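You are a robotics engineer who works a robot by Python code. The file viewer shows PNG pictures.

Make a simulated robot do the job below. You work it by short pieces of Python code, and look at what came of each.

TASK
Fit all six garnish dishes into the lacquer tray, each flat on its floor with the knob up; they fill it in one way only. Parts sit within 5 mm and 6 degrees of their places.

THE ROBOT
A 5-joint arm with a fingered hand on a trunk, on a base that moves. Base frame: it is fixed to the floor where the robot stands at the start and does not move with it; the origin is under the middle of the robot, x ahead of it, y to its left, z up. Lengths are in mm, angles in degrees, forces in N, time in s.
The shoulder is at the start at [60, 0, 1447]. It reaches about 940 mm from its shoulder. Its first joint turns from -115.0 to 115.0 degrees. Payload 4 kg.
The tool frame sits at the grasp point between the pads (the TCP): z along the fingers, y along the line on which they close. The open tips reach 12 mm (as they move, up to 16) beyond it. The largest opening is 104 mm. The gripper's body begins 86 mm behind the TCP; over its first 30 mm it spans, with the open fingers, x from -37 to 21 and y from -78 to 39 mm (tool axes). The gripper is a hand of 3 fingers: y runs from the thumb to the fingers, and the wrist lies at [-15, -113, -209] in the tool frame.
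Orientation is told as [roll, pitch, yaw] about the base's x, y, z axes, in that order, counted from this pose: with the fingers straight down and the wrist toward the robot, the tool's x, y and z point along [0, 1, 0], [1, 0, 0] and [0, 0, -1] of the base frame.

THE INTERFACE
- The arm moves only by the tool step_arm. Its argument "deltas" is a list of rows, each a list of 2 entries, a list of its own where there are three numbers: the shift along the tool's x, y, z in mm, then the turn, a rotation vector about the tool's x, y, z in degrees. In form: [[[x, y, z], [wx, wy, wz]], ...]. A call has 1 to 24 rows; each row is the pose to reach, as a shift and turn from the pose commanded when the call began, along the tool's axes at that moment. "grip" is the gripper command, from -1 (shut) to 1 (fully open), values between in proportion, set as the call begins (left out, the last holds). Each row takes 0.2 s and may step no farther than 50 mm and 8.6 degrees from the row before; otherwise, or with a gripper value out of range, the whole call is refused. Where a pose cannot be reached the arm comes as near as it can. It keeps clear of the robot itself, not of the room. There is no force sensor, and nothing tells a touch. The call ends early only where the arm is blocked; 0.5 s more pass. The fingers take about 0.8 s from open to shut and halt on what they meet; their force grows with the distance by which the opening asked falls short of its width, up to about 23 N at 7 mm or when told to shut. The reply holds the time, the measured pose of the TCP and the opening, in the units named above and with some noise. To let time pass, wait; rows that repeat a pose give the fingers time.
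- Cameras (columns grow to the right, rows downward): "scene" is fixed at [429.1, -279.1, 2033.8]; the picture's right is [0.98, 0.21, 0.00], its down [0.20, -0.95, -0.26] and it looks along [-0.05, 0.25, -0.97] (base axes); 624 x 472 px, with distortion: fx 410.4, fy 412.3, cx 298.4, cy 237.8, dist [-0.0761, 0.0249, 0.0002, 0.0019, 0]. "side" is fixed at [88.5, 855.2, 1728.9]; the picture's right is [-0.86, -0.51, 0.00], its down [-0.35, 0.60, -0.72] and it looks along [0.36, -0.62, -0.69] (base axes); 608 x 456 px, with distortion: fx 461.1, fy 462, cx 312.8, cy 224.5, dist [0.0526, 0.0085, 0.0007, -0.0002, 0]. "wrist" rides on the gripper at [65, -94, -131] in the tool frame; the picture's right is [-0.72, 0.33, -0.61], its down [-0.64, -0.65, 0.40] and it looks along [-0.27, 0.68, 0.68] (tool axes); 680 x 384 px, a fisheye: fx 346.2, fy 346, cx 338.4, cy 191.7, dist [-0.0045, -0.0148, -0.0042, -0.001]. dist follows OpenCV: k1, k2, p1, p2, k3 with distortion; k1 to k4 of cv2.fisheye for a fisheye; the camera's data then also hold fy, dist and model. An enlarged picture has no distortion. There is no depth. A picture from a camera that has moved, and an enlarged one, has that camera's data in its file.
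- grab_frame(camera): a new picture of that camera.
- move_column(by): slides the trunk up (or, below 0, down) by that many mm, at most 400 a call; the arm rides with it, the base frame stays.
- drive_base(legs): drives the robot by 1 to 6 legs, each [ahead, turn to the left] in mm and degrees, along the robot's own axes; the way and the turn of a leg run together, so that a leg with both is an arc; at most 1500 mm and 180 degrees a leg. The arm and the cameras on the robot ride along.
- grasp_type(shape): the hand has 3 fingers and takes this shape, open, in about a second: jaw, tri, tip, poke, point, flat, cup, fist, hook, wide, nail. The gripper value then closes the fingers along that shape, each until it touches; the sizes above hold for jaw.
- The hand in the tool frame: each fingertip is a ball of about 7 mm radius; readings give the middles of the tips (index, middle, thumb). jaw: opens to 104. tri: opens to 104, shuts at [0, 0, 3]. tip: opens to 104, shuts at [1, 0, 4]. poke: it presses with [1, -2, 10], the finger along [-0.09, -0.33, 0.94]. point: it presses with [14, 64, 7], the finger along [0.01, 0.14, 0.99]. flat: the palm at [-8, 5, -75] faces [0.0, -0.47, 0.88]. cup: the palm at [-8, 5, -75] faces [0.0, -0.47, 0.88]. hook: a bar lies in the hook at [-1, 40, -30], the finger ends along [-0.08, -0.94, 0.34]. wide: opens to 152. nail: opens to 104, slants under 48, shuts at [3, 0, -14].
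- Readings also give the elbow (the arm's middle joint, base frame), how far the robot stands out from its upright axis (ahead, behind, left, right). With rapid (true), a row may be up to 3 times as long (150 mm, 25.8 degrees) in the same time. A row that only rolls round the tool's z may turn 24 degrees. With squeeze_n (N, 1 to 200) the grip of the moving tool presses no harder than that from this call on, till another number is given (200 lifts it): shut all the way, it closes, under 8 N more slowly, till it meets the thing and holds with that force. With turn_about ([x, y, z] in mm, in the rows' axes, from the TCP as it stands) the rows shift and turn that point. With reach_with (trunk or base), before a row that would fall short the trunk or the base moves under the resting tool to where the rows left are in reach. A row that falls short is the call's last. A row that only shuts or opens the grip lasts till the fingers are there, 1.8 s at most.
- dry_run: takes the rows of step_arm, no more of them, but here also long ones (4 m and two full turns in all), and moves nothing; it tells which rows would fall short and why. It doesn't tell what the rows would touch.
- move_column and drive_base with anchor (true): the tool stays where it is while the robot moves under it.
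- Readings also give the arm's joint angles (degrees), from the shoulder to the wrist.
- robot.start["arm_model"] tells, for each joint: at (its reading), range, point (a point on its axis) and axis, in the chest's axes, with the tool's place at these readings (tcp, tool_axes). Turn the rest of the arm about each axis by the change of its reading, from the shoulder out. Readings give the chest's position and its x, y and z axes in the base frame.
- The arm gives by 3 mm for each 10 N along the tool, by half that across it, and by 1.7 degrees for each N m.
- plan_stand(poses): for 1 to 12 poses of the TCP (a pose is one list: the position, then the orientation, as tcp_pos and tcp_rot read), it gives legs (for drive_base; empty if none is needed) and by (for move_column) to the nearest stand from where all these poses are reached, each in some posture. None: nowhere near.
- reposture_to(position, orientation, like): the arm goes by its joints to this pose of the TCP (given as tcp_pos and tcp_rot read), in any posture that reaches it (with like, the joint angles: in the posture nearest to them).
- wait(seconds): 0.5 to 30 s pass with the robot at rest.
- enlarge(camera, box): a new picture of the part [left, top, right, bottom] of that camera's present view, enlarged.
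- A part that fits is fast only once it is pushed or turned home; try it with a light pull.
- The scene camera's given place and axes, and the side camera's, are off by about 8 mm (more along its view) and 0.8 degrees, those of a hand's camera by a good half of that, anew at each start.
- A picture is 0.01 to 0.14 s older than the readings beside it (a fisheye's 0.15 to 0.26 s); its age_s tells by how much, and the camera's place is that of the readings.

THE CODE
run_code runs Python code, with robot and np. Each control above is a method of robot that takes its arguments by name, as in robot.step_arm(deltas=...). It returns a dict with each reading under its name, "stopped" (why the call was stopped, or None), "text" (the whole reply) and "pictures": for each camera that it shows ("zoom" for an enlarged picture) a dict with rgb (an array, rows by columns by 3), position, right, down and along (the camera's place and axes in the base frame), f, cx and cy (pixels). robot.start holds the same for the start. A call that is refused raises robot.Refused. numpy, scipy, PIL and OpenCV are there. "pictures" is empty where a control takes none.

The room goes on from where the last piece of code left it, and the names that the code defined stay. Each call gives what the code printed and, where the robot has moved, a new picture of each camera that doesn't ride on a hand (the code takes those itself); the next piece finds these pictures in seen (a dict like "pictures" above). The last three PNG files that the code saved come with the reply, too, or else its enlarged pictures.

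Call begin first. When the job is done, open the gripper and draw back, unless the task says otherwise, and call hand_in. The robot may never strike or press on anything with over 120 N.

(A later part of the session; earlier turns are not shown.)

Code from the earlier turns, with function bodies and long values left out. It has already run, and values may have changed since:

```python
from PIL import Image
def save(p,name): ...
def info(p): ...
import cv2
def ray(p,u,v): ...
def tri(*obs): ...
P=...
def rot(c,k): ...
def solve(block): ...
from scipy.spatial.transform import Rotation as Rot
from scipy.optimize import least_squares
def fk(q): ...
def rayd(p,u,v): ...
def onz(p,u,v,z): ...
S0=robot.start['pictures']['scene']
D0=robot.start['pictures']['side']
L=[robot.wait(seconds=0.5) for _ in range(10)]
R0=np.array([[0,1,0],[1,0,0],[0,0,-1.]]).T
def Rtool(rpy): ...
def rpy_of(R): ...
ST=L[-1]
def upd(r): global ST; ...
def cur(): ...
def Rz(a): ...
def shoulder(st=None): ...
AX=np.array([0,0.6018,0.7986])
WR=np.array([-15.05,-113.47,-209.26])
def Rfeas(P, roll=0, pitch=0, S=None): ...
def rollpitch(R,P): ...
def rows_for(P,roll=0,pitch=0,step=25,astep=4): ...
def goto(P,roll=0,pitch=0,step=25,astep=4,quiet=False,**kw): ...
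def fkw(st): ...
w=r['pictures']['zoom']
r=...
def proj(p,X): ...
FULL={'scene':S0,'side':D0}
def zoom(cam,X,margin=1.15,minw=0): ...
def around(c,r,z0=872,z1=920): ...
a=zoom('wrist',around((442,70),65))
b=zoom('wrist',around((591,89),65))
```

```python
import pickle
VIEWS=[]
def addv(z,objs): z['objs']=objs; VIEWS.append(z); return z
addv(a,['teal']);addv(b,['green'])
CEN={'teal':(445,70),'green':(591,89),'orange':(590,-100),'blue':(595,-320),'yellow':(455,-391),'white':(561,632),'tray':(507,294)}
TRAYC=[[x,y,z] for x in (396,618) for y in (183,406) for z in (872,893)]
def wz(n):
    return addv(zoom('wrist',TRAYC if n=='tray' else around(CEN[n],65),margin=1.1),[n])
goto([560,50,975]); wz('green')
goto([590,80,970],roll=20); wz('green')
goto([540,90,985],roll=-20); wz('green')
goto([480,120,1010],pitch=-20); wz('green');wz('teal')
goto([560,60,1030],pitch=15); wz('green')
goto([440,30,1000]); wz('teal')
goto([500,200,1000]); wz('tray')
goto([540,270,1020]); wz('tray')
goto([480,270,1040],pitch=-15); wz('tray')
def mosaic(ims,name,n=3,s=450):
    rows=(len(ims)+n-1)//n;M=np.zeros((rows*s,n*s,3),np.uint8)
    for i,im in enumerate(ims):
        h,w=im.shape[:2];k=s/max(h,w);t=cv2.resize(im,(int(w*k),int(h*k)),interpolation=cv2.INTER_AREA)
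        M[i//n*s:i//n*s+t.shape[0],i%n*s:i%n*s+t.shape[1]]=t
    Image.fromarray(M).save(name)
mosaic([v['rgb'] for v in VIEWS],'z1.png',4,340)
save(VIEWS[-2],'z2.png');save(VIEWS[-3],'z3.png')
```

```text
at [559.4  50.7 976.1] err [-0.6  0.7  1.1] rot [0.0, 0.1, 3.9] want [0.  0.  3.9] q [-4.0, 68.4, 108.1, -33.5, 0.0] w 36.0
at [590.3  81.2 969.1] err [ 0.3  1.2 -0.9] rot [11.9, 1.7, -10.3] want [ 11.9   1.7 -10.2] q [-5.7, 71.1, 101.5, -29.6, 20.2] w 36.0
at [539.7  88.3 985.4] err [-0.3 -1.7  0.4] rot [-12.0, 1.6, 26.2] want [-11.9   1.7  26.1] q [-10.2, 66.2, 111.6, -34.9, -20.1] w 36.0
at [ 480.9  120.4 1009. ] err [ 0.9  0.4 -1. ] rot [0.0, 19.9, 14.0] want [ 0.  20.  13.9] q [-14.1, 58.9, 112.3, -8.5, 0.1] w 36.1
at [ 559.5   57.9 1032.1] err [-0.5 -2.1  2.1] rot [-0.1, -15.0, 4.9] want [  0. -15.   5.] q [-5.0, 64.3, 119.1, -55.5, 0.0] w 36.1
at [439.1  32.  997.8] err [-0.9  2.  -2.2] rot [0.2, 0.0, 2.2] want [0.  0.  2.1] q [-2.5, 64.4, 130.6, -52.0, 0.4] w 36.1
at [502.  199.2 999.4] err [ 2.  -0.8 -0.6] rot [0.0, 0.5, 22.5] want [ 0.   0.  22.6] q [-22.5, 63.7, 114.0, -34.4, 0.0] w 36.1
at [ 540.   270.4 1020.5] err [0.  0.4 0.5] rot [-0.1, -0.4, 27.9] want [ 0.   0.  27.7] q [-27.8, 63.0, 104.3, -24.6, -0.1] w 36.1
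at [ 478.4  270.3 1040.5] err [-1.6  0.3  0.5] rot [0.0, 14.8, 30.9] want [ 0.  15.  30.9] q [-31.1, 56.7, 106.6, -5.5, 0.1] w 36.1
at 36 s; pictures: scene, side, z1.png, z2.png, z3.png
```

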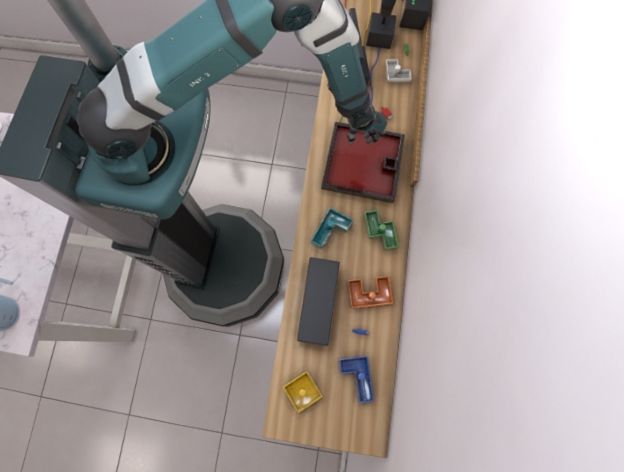

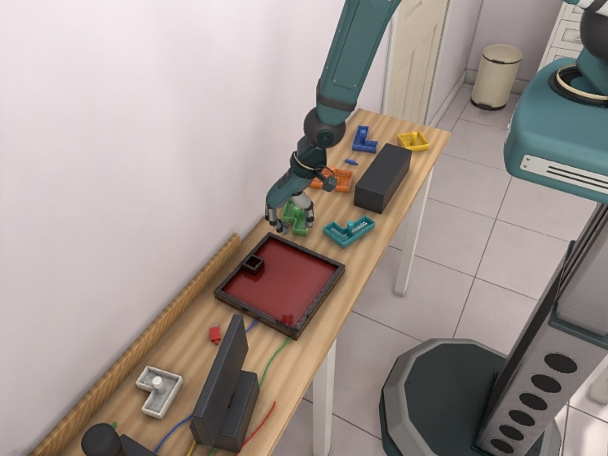

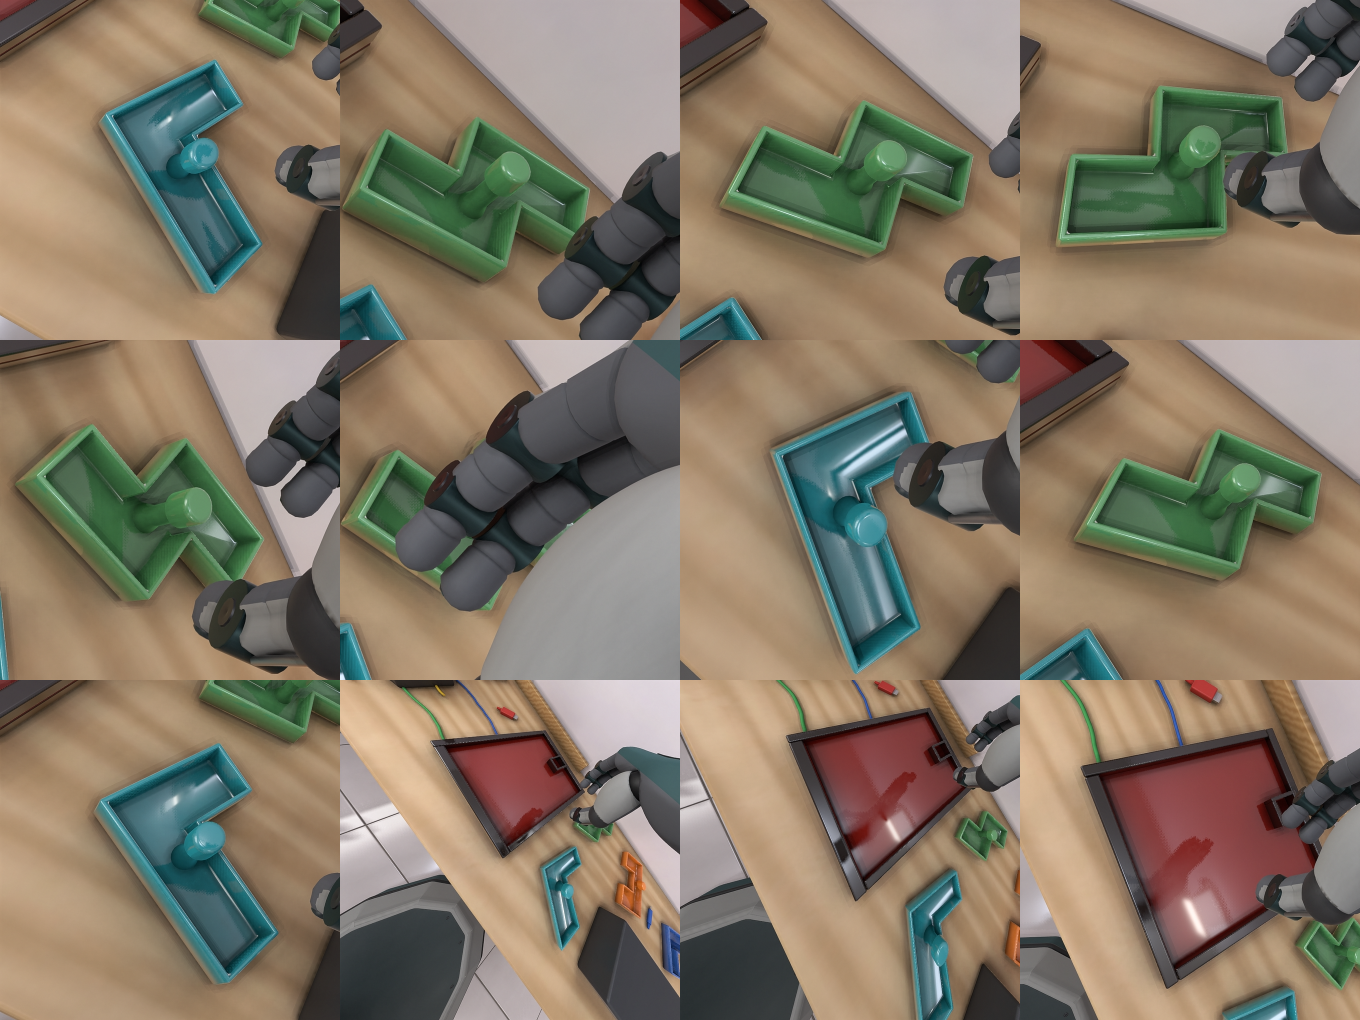

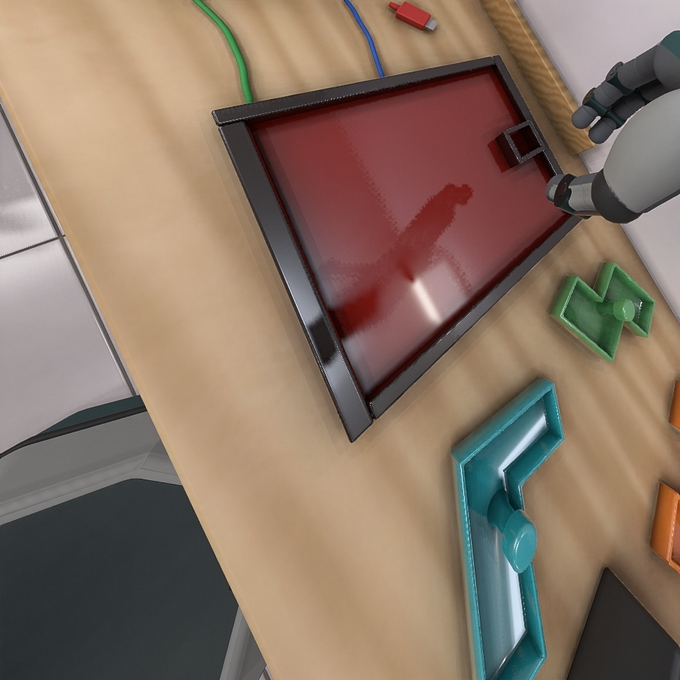

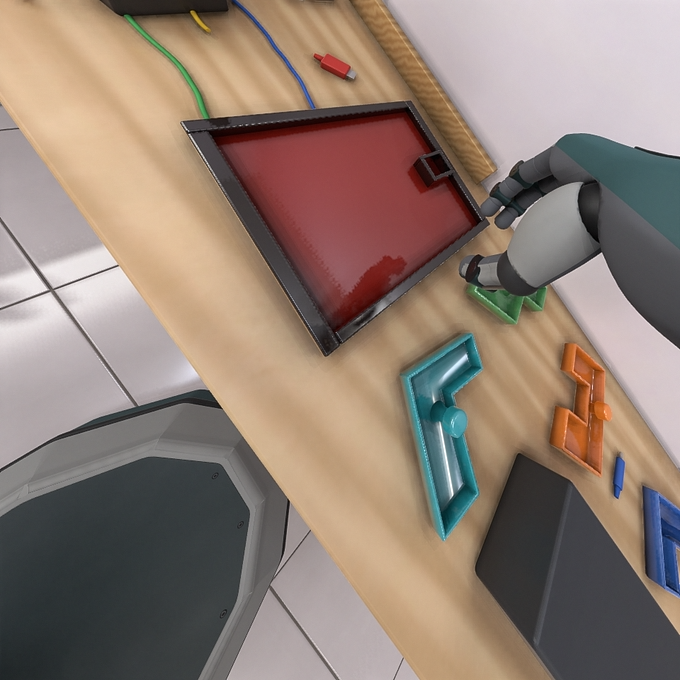

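```python
goto([560,230,975])
t1=addv(zoom('wrist',around((588,294),35,872,895)),['tray']);save(t1,'z1.png')
t2=addv(zoom('wrist',around((600,390),35,872,895)),['tray'])
goto([470,150,975])
t3=addv(zoom('wrist',around((415,200),35,872,895)),['tray']);save(t3,'z2.png')
t4=addv(zoom('wrist',around((600,200),35,872,895)),['tray'])
wz('tray')
goto([470,330,975])
t5=addv(zoom('wrist',around((415,390),35,872,895)),['tray'])
t6=addv(zoom('wrist',around((600,390),35,872,895)),['tray'])
goto([400,150,1040]); goto([330,-170,1040])
for cam in ['scene','side']:
    for n in ['tray','teal','green','orange','blue','yellow','white']:
        addv(zoom(cam,TRAYC if n=='tray' else around(CEN[n],70),margin=1.1,minw=80),[n])
mosaic([v['rgb'] for v in VIEWS[12:]],'z3.png',6,300)
print([(v['cam'],v['objs'],v['f']) for v in VIEWS])
```

```text
at [559.4 229.4 974.8] err [-0.6 -0.6 -0.2] rot [0.2, 0.2, 22.9] want [ 0.   0.  23.1] q [-23.1, 70.3, 98.6, -25.7, 0.2] w 36.1
at [469.4 148.5 977.3] err [-0.6 -1.5  2.3] rot [0.0, -0.2, 18.0] want [ 0.  0. 18.] q [-18.0, 67.6, 119.4, -44.4, 0.0] w 36.1
at [471.2 331.4 971. ] err [ 1.2  1.4 -4. ] rot [-0.1, 0.6, 37.3] want [ 0.   0.  37.1] q [-37.3, 69.9, 102.3, -28.7, 0.0] w 36.1
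at [ 399.   151.  1040.2] err [-1.   1.   0.2] rot [0.0, -0.5, 21.5] want [ 0.   0.  21.4] q [-21.6, 56.5, 137.3, -51.3, 0.1] w 36.1
at [ 357.1  -41.9 1039.8] err [ 27.1 128.1  -0.2] rot [0.1, -0.2, -11.4] want [  0.    0.  -35.1] q [11.1, 60.5, 146.6, -64.3, 0.3] w 36.1
[('wrist', ['teal'], 789.4), ('wrist', ['green'], 1355.3), ('wrist', ['green'], 951.3), ('wrist', ['green'], 913.6), ('wrist', ['green'], 1129.9), ('wrist', ['green'], 1456.5), ('wrist', ['teal'], 1071.1), ('wrist', ['green'], 925.2), ('wrist', ['teal'], 887.5), ('wrist', ['tray'], 229.3), ('wrist', ['tray'], 272.8), ('wrist', ['tray'], 555.1), ('wrist', ['tray'], 1979.2), ('wrist', ['tray'], 1862.9), ('wrist', ['tray'], 1158.3), ('wrist', ['tray'], 2536.7), ('wrist', ['tray'], 235.2), ('wrist', ['tray'], 1360.1), ('wrist', ['tray'], 2536.7), ('scene', ['tray'], 2105.5), ('scene', ['teal'], 2421.3), ('scene', ['green'], 2413.3), ('scene', ['orange'], 2405.3), ('scene', ['blue'], 2353.8), ('scene', ['yellow'], 2348.8), ('scene', ['white'], 2309.2), ('side', ['tray'], 1772.2), ('side', ['teal'], 2625.8), ('side', ['green'], 2625.8), ('side', ['orange'], 2628.5), ('side', ['blue'], 2633.8), ('side', ['yellow'], 2636.6), ('side', ['white'], 2447.1)]
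at 47 s; pictures: scene, side, z1.png, z2.png, z3.png
```

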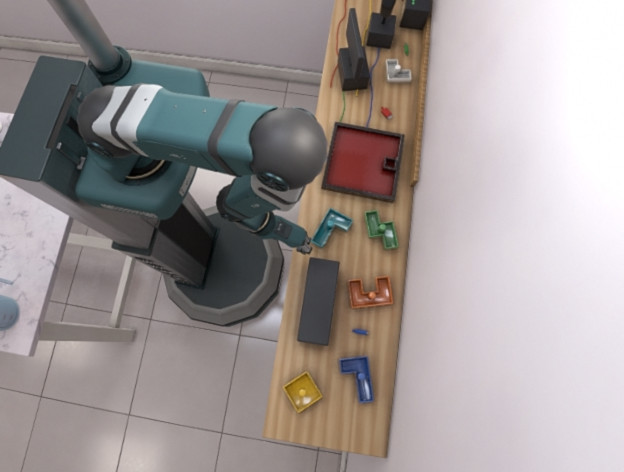

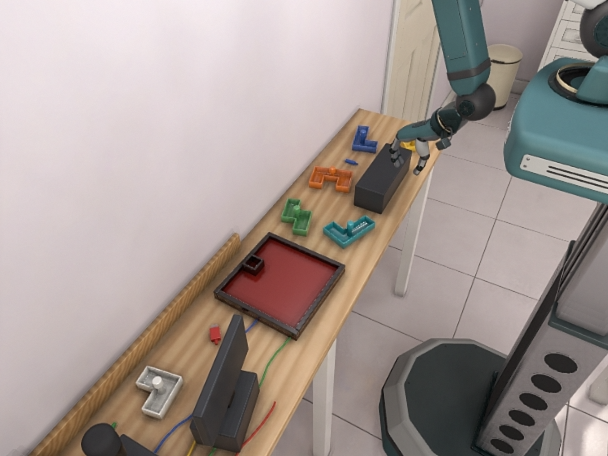

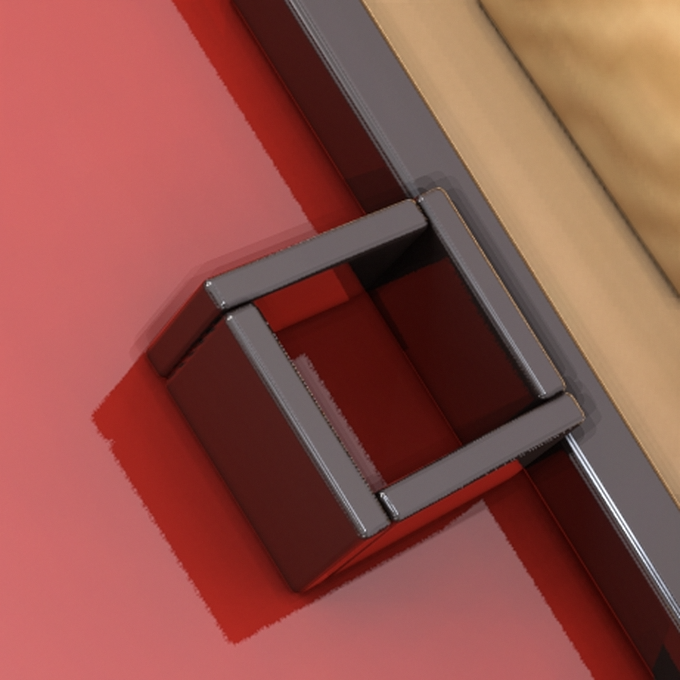

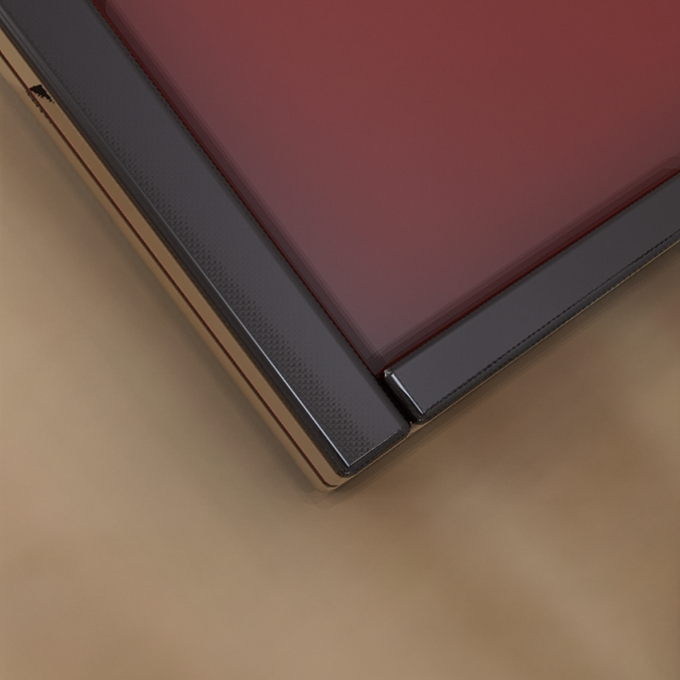

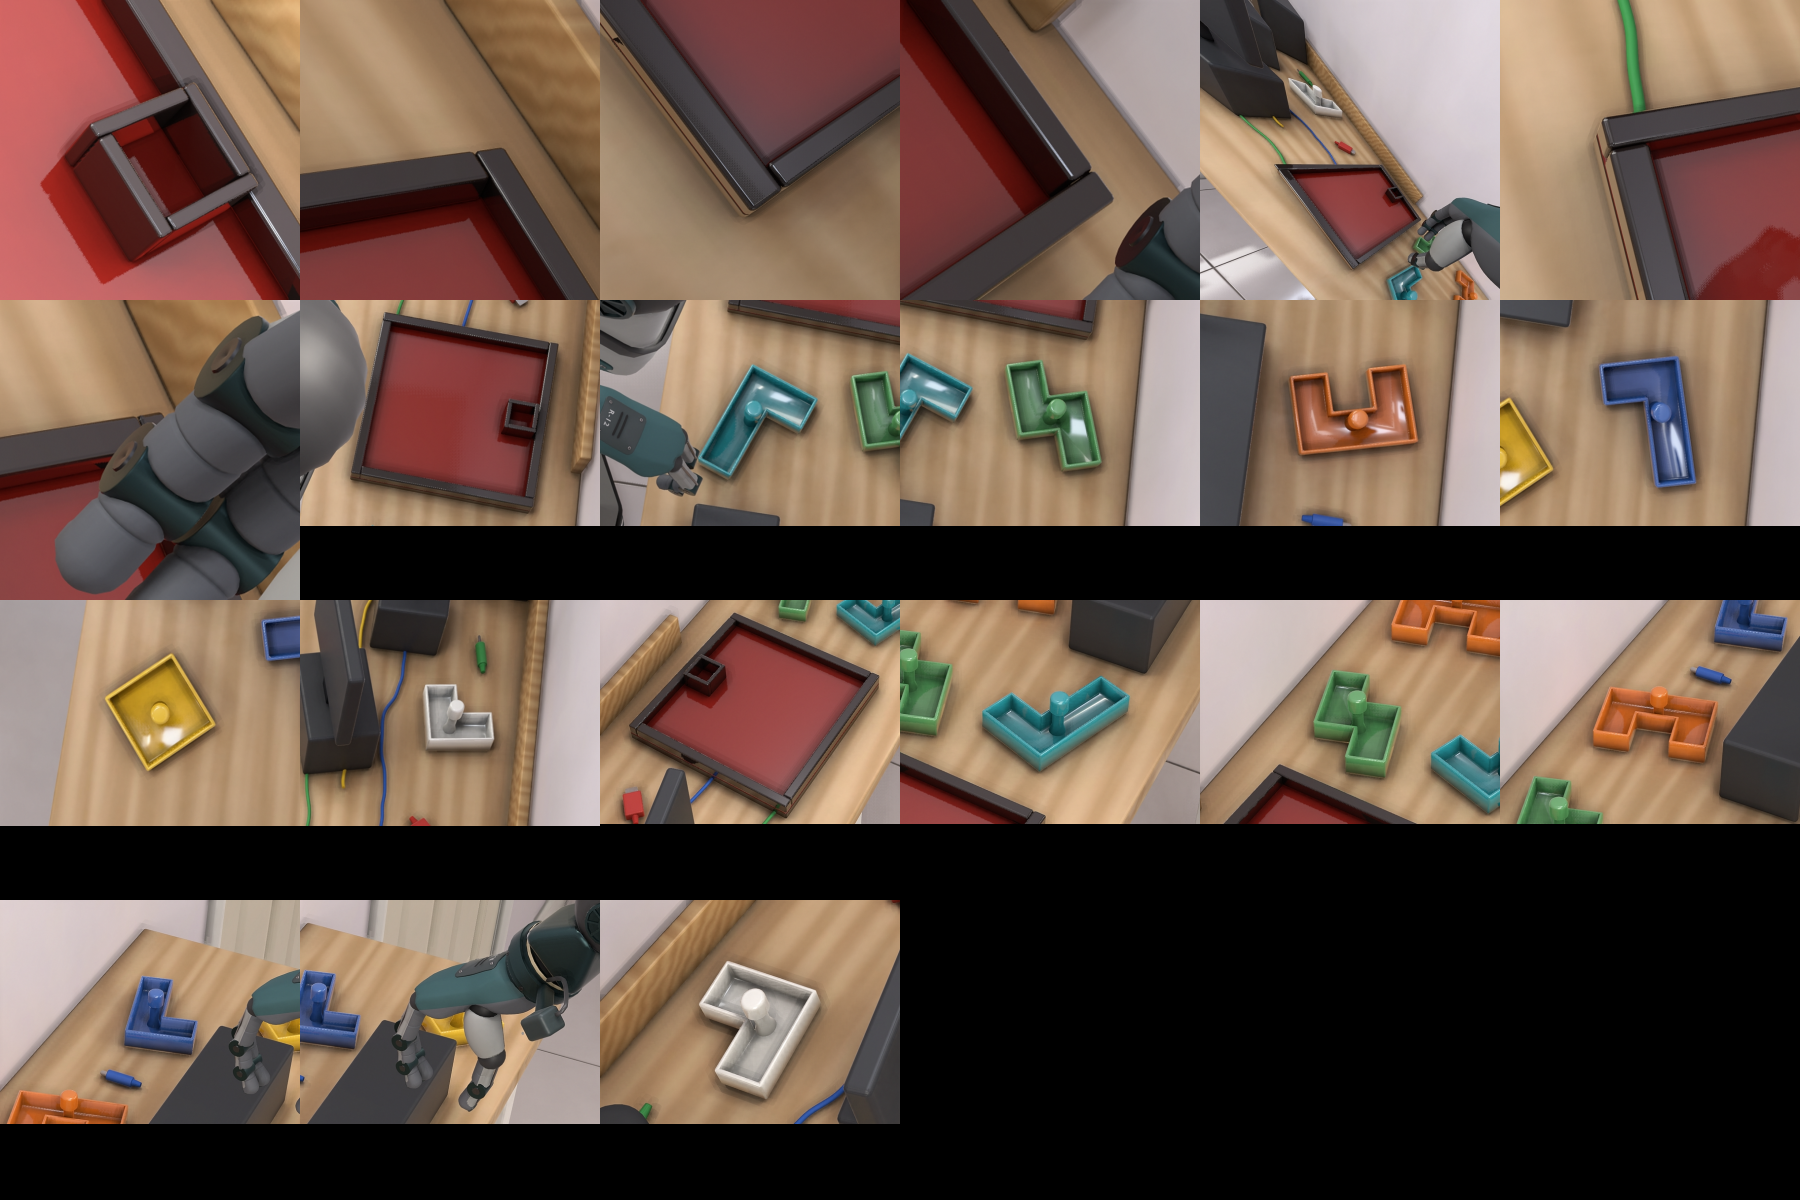

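```python
lib=r'''
import numpy as np, cv2
from scipy.spatial.transform import Rotation as Rot
from scipy.optimize import least_squares
from scipy.ndimage import map_coordinates, gaussian_filter, gaussian_filter1d
from matplotlib.path import Path as _P
'''
try:
    import matplotlib; print('mpl ok')
except Exception as e: print(e)
from scipy.ndimage import map_coordinates, gaussian_filter, gaussian_filter1d
def outline(cells):
    E={}
    S=set(cells)
    for x,y in cells:
        if (x,y-1) not in S: E[(x-.5,y-.5)]=(x+.5,y-.5)
        if (x+1,y) not in S: E[(x+.5,y-.5)]=(x+.5,y+.5)
        if (x,y+1) not in S: E[(x+.5,y+.5)]=(x-.5,y+.5)
        if (x-1,y) not in S: E[(x-.5,y+.5)]=(x-.5,y-.5)
    s=min(E);pts=[s];q=E[s]
    while q!=s: pts.append(q);q=E[q]
    pts=np.array(pts);keep=[]
    for i in range(len(pts)):
        a=pts[i]-pts[i-1];b=pts[(i+1)%len(pts)]-pts[i]
        if abs(a[0]*b[1]-a[1]*b[0])>0: keep.append(pts[i])
    V=np.array(keep);n=len(V);N=[]
    for i in range(n):
        a=V[i]-V[i-1];a/=np.linalg.norm(a);b=V[(i+1)%n]-V[i];b/=np.linalg.norm(b)
        N.append(np.array([-a[1],a[0]])+np.array([-b[1],b[0]]))
    return V,np.array(N)
OUT={n:outline(c) for n,c in P.items()}
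# shape parameters
SH=dict(c=39.0,g=0.8,t=2.4,h=20.,rk=9.,hk=44.,hh=14.,ti=98.5,to=111.,th=20.,tf=6.,bx=78.,by=0.,bw=17.5,bt=4.,bh=28.)
for n in P:
    m=np.mean(P[n],0)*39; SH['kx_'+n]=m[0];SH['ky_'+n]=m[1]
SH.update(kx_teal=6,ky_teal=-30,kx_blue=-6,ky_blue=-30,kx_orange=0,ky_orange=8,kx_white=9,ky_white=9)
SK=list(SH);SI={k:i for i,k in enumerate(SK)}
def lin(**kw):
    v=np.zeros(len(SK))
    for k,x in kw.items(): v[SI[k]]+=x
    return v
def shv(): return np.array([SH[k] for k in SK])
def poly_lin(n,inner,top):
    V,N=OUT[n];out=[]
    for v,m in zip(V,N):
        out.append(np.array([lin(c=v[0],g=m[0],t=m[0]*inner),lin(c=v[1],g=m[1],t=m[1]*inner),lin(h=top)]))
    return out
def sq_lin(half,z,cx=None,cy=None):
    cx=lin() if cx is None else cx;cy=lin() if cy is None else cy
    return [np.array([cx+a*half,cy+b*half,z]) for a,b in [(-1,-1),(1,-1),(1,1),(-1,1)]]
def pose_RT(q):  # x,y,z,yaw,rx,ry
    return Rot.from_euler('xyz',[q[4],q[5],q[3]],degrees=True).as_matrix(),np.array(q[:3],float)
def segs(n,camL,bottom=True,knob=True):
    """edge pieces (Ba,Bb,kind) seen from camL (camera in the object's frame)"""
    s=shv();out=[]
    def ring(Po,Pi,Pb,L,kinds):
        k=len(Po)
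        for i in range(k):
            j=(i+1)%k;a=Po[i]@s;b=Po[j]@s;d=b-a;ln=np.linalg.norm(d);no=np.array([d[1],-d[0],0])/ln
            facing=no@(camL-a)
            cand=[]
            if facing<0: cand.append((Po[i],Po[j],kinds[0]))
            if no@(camL-Pi[i]@s)>0: cand.append((Pi[i],Pi[j],kinds[1]))
            if Pb is not None and facing>0.25*camL[2]: cand.append((Pb[i],Pb[j],kinds[2]))
            for A,B,kd in cand:
                l=np.linalg.norm((B-A)@s);m=max(1,int(round((l-6)/L)));e=np.linspace(3/l,1-3/l,m+1)
                for u,v in zip(e[:-1],e[1:]): out.append((A+(B-A)*u,A+(B-A)*v,kd))
    if n=='tray':
        ring(sq_lin(lin(to=1),lin(th=1)),sq_lin(lin(ti=1),lin(th=1)),None,14,['to','ti',''])
        ring(sq_lin(lin(bw=1),lin(bh=1),lin(bx=1),lin(by=1)),sq_lin(lin(bw=1,bt=-1),lin(bh=1),lin(bx=1),lin(by=1)),sq_lin(lin(bw=1),lin(tf=1),lin(bx=1),lin(by=1)),12,['bo','bi','bb'])
        F=sq_lin(lin(ti=1),lin(tf=1))
        for i in range(4):
            A,B=F[i],F[(i+1)%4];a=A@s;d=(B-A)@s;no=np.array([d[1],-d[0],0])/np.linalg.norm(d)
            if no@(camL-a)<-0.2*camL[2]:
                e=np.linspace(.04,.96,13)
                for u,v in zip(e[:-1],e[1:]):
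                    mid=(A+(B-A)*(u+v)/2)@s
                    if mid[0]>90 and abs(mid[1])<45: continue
                    out.append((A+(B-A)*u,A+(B-A)*v,'tf'))
        return out
    ring(poly_lin(n,0,1),poly_lin(n,1,1),poly_lin(n,0,0) if bottom else None,10,['o','i','b'])
    K=np.array([SH['kx_'+n],SH['ky_'+n]])
    poly=np.array([(B@s)[:2] for B in poly_lin(n,0,1)],np.float32)
    res=[]
    for A,B,kd in out:
        ok=True
        for X in (A@s,B@s):
            for z in np.arange(X[2]+1.5,SH['hk'],2.):
                Y=X+(camL-X)*(z-X[2])/(camL[2]-X[2])
                if np.hypot(*(Y[:2]-K))<SH['rk']+1: ok=False;break
                if kd=='b' and z<SH['h'] and cv2.pointPolygonTest(poly,(float(Y[0]),float(Y[1])),False)>0: ok=False;break
        if ok: res.append((A,B,kd))
    if knob:
        ph=np.arctan2(camL[1]-K[1],camL[0]-K[0])
        kp=lambda a,z:np.array([lin(**{'kx_'+n:1,'rk':np.cos(a)}),lin(**{'ky_'+n:1,'rk':np.sin(a)}),z])
        for a in np.radians([115,140,165,195,220,245]):
            res.append((kp(ph+a-.12,lin(hk=1)),kp(ph+a+.12,lin(hk=1)),'kt'))
        if np.hypot(*(camL[:2]-K))>0.35*camL[2]:
            for a in (np.pi/2,-np.pi/2):
                res.append((kp(ph+a,lin(hk=1,hh=-.25)),kp(ph+a,lin(hk=1,hh=-.8)),'ks'))
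            for a in np.radians([-60,-30,0,30,60]):
                res.append((kp(ph+a-.12,lin(hk=1,hh=-1)),kp(ph+a+.12,lin(hk=1,hh=-1)),'kb'))
    return res
CAM={'wrist':np.zeros(6),'scene':np.zeros(6),'side':np.zeros(6)}
def camRT(v,cc=None,nz=None):
    cc=CAM[v['cam']] if cc is None else cc
    nz=v.get('nz') if nz is None else nz
    M=np.array([v['right'],v['down'],v['along']],float).T
    if '_M' not in v:
        u,_,w=np.linalg.svd(M);v['_M']=u@w
    M=v['_M'];p=np.array(v['position'],float)+M@cc[:3];M=M@Rot.from_rotvec(np.radians(cc[3:])).as_matrix()
    if nz is not None and v['cam']=='wrist':
        Rn=Rot.from_rotvec(np.radians(nz[3:])).as_matrix();t=np.array(v['st']['tcp_pos'])
        p=t+nz[:3]+Rn@(p-t);M=Rn@M
    return M,p
def pj(v,X,MT=None):
    M,p=MT or camRT(v);c=(np.atleast_2d(X)-p)@M
    return c[:,:2]/c[:,2:]*v['f']+np.array([v['cx'],v['cy']])
def vimg(v):
    if '_im' not in v: v['_im']=gaussian_filter(np.sqrt(v['rgb'].astype(float)/255)*255,(0.7,0.7,0))
    return v['_im']
def samp(im,uv):
    return np.stack([map_coordinates(im[...,k],[uv[...,1],uv[...,0]],order=1,mode='nearest') for k in range(3)],-1)
def vsegs(v,n,q,**kw):
    R,T=pose_RT(q);MT=camRT(v);sg=segs(n,R.T@(MT[1]-T),**kw);s=shv()
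    A=np.array([a@s for a,b,k in sg])@R.T+T;B=np.array([b@s for a,b,k in sg])@R.T+T
    depth=((A+B)/2-MT[1])@MT[0][:,2]
    return sg,pj(v,A,MT),pj(v,B,MT),v['f']/np.maximum(depth,1)
def coarse(v,n,q,rad=12,**kw):
    sg,a,b,sc=vsegs(v,n,q,**kw);im=vimg(v);k=np.median(sc)
    sm=gaussian_filter(im,(max(.3*k,.5),max(.3*k,.5),0));gy,gx=np.gradient(sm,axis=(0,1))
    H,W=im.shape[:2];st=max(1,int(k*.4));rr=np.arange(-int(rad*k),int(rad*k)+1,st);DX,DY=np.meshgrid(rr,rr);tot=np.zeros(DX.shape)
    for (A,B,kd),u,w in zip(sg,a,b):
        if kd in('b','kb','bb','tf'): continue
        d=w-u;d/=np.linalg.norm(d);nn=np.array([-d[1],d[0]]);acc=0
        for t in (.15,.5,.85):
            m=u+(w-u)*t;X=np.round(m[0]+DX).astype(int);Y=np.round(m[1]+DY).astype(int);ok=(X>=0)&(X<W)&(Y>=0)&(Y<H)
            X=X.clip(0,W-1);Y=Y.clip(0,H-1);acc=acc+(gx[Y,X]*nn[0]+gy[Y,X]*nn[1])*ok[...,None]
        tot+=np.sqrt(np.linalg.norm(acc,axis=-1))
    i=np.unravel_index(tot.argmax(),tot.shape);return np.array([DX[i],DY[i]],float)
def measure(v,n,q,win=1.5,shift=(0,0),thr=2.0,mask=None,**kw):
    sg,a,b,sc=vsegs(v,n,q,**kw);im=vimg(v);H,W=im.shape[:2];out=[]
    for (A,B,kd),u,w,k in zip(sg,a+shift,b+shift,sc):
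        if min(u.min(),w.min())<4 or max(u[0],w[0])>W-5 or max(u[1],w[1])>H-5 or k>60: continue
        d=w-u;l=np.linalg.norm(d)
        if l<1.5: continue
        d/=l;nn=np.array([-d[1],d[0]]);wp=max(win*k,2.0)
        if mask is not None and (mask[int(u[1]),int(u[0])] or mask[int(w[1]),int(w[0])]): continue
        o=np.arange(-wp-3,wp+3.01,.25);ts=np.linspace(0,1,int(max(3,min(l,15))))
        uv=u+(w-u)*ts[:,None,None]+o[None,:,None]*nn
        pr=samp(im,uv).mean(0);g=np.linalg.norm(gaussian_filter1d(pr,max(2,.12*k*4),axis=0,order=1),axis=1)*4
        pk=[i for i in range(1,len(o)-1) if g[i]>=g[i-1] and g[i]>g[i+1] and abs(o[i])<=wp and g[i]>thr]
        if not pk: continue
        i=max(pk,key=lambda i:g[i]*np.exp(-.5*(o[i]/wp)**2))
        off=o[i]+.25*.5*(g[i-1]-g[i+1])/(g[i-1]-2*g[i]+g[i+1])
        out.append(((A+B)/2,(u+w)/2+off*nn,nn,k,kd))
    if not out: return None
    return dict(B=np.array([m[0] for m in out]),uv=np.array([m[1] for m in out]),n=np.array([m[2] for m in out]),k=np.array([m[3] for m in out]),kd=[m[4] for m in out])
def resid(v,m,q,s=None,MT=None):
    R,T=pose_RT(q);X=(m['B']@(shv() if s is None else s))@R.T+T
    return ((pj(v,X,MT)-m['uv'])*m['n']).sum(1)/m['k']
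def draw(v,items,up=1):
    im=cv2.resize(v['rgb'],None,fx=up,fy=up,interpolation=cv2.INTER_CUBIC) if up!=1 else v['rgb'].copy()
    f=lambda p:tuple(np.round(((np.clip(p,-5000,5000)+.5)*up-.5)*16).astype(int).tolist())
    for n,q in items:
        sg,a,b,sc=vsegs(v,n,q)
        for u,w in zip(a,b): cv2.line(im,f(u),f(w),(255,0,255) if n!='tray' else (0,255,255),1,cv2.LINE_AA,4)
    return im
def from_corner(n,idx_xy,W,yaw):
    return [*(np.array(W)-(Rz(yaw)[:2,:2]@(np.array(idx_xy)*39))),872,yaw,0,0]
Q={'teal':from_corner('teal',(-.48,.48),(433.5,124.2),-17.8),'green':from_corner('green',(.5,-1),(591.4,89.4),21),'orange':from_corner('orange',(0,.2),(592.2,-107.4),17.6),
   'blue':from_corner('blue',(-.15,-.77),(597.8,-320),17),'yellow':from_corner('yellow',(.5,.5),(455,-390.7),45),'white':from_corner('white',(-.48,-.48),(536.5,596.3),11),'tray':[506.8,294.5,872,0.5,0,0]}
Q={k:np.array(v,float) for k,v in Q.items()}
for v in VIEWS: v['shift']={n:coarse(v,n,Q[n]) for n in v['objs']}
def drawsh(v):
    n=v['objs'][0];w=dict(v);w['cx']+=v['shift'][n][0];w['cy']+=v['shift'][n][1];return draw(w,[(n,Q[n])])
mosaic([drawsh(v) for v in VIEWS[:12]],'z1.png',4,450);mosaic([drawsh(v) for v in VIEWS[12:19]],'z2.png',4,450);mosaic([drawsh(v) for v in VIEWS[19:]],'z3.png',4,450)
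```

```text
No module named 'matplotlib'
at 47 s; pictures: z1.png, z2.png, z3.png
```

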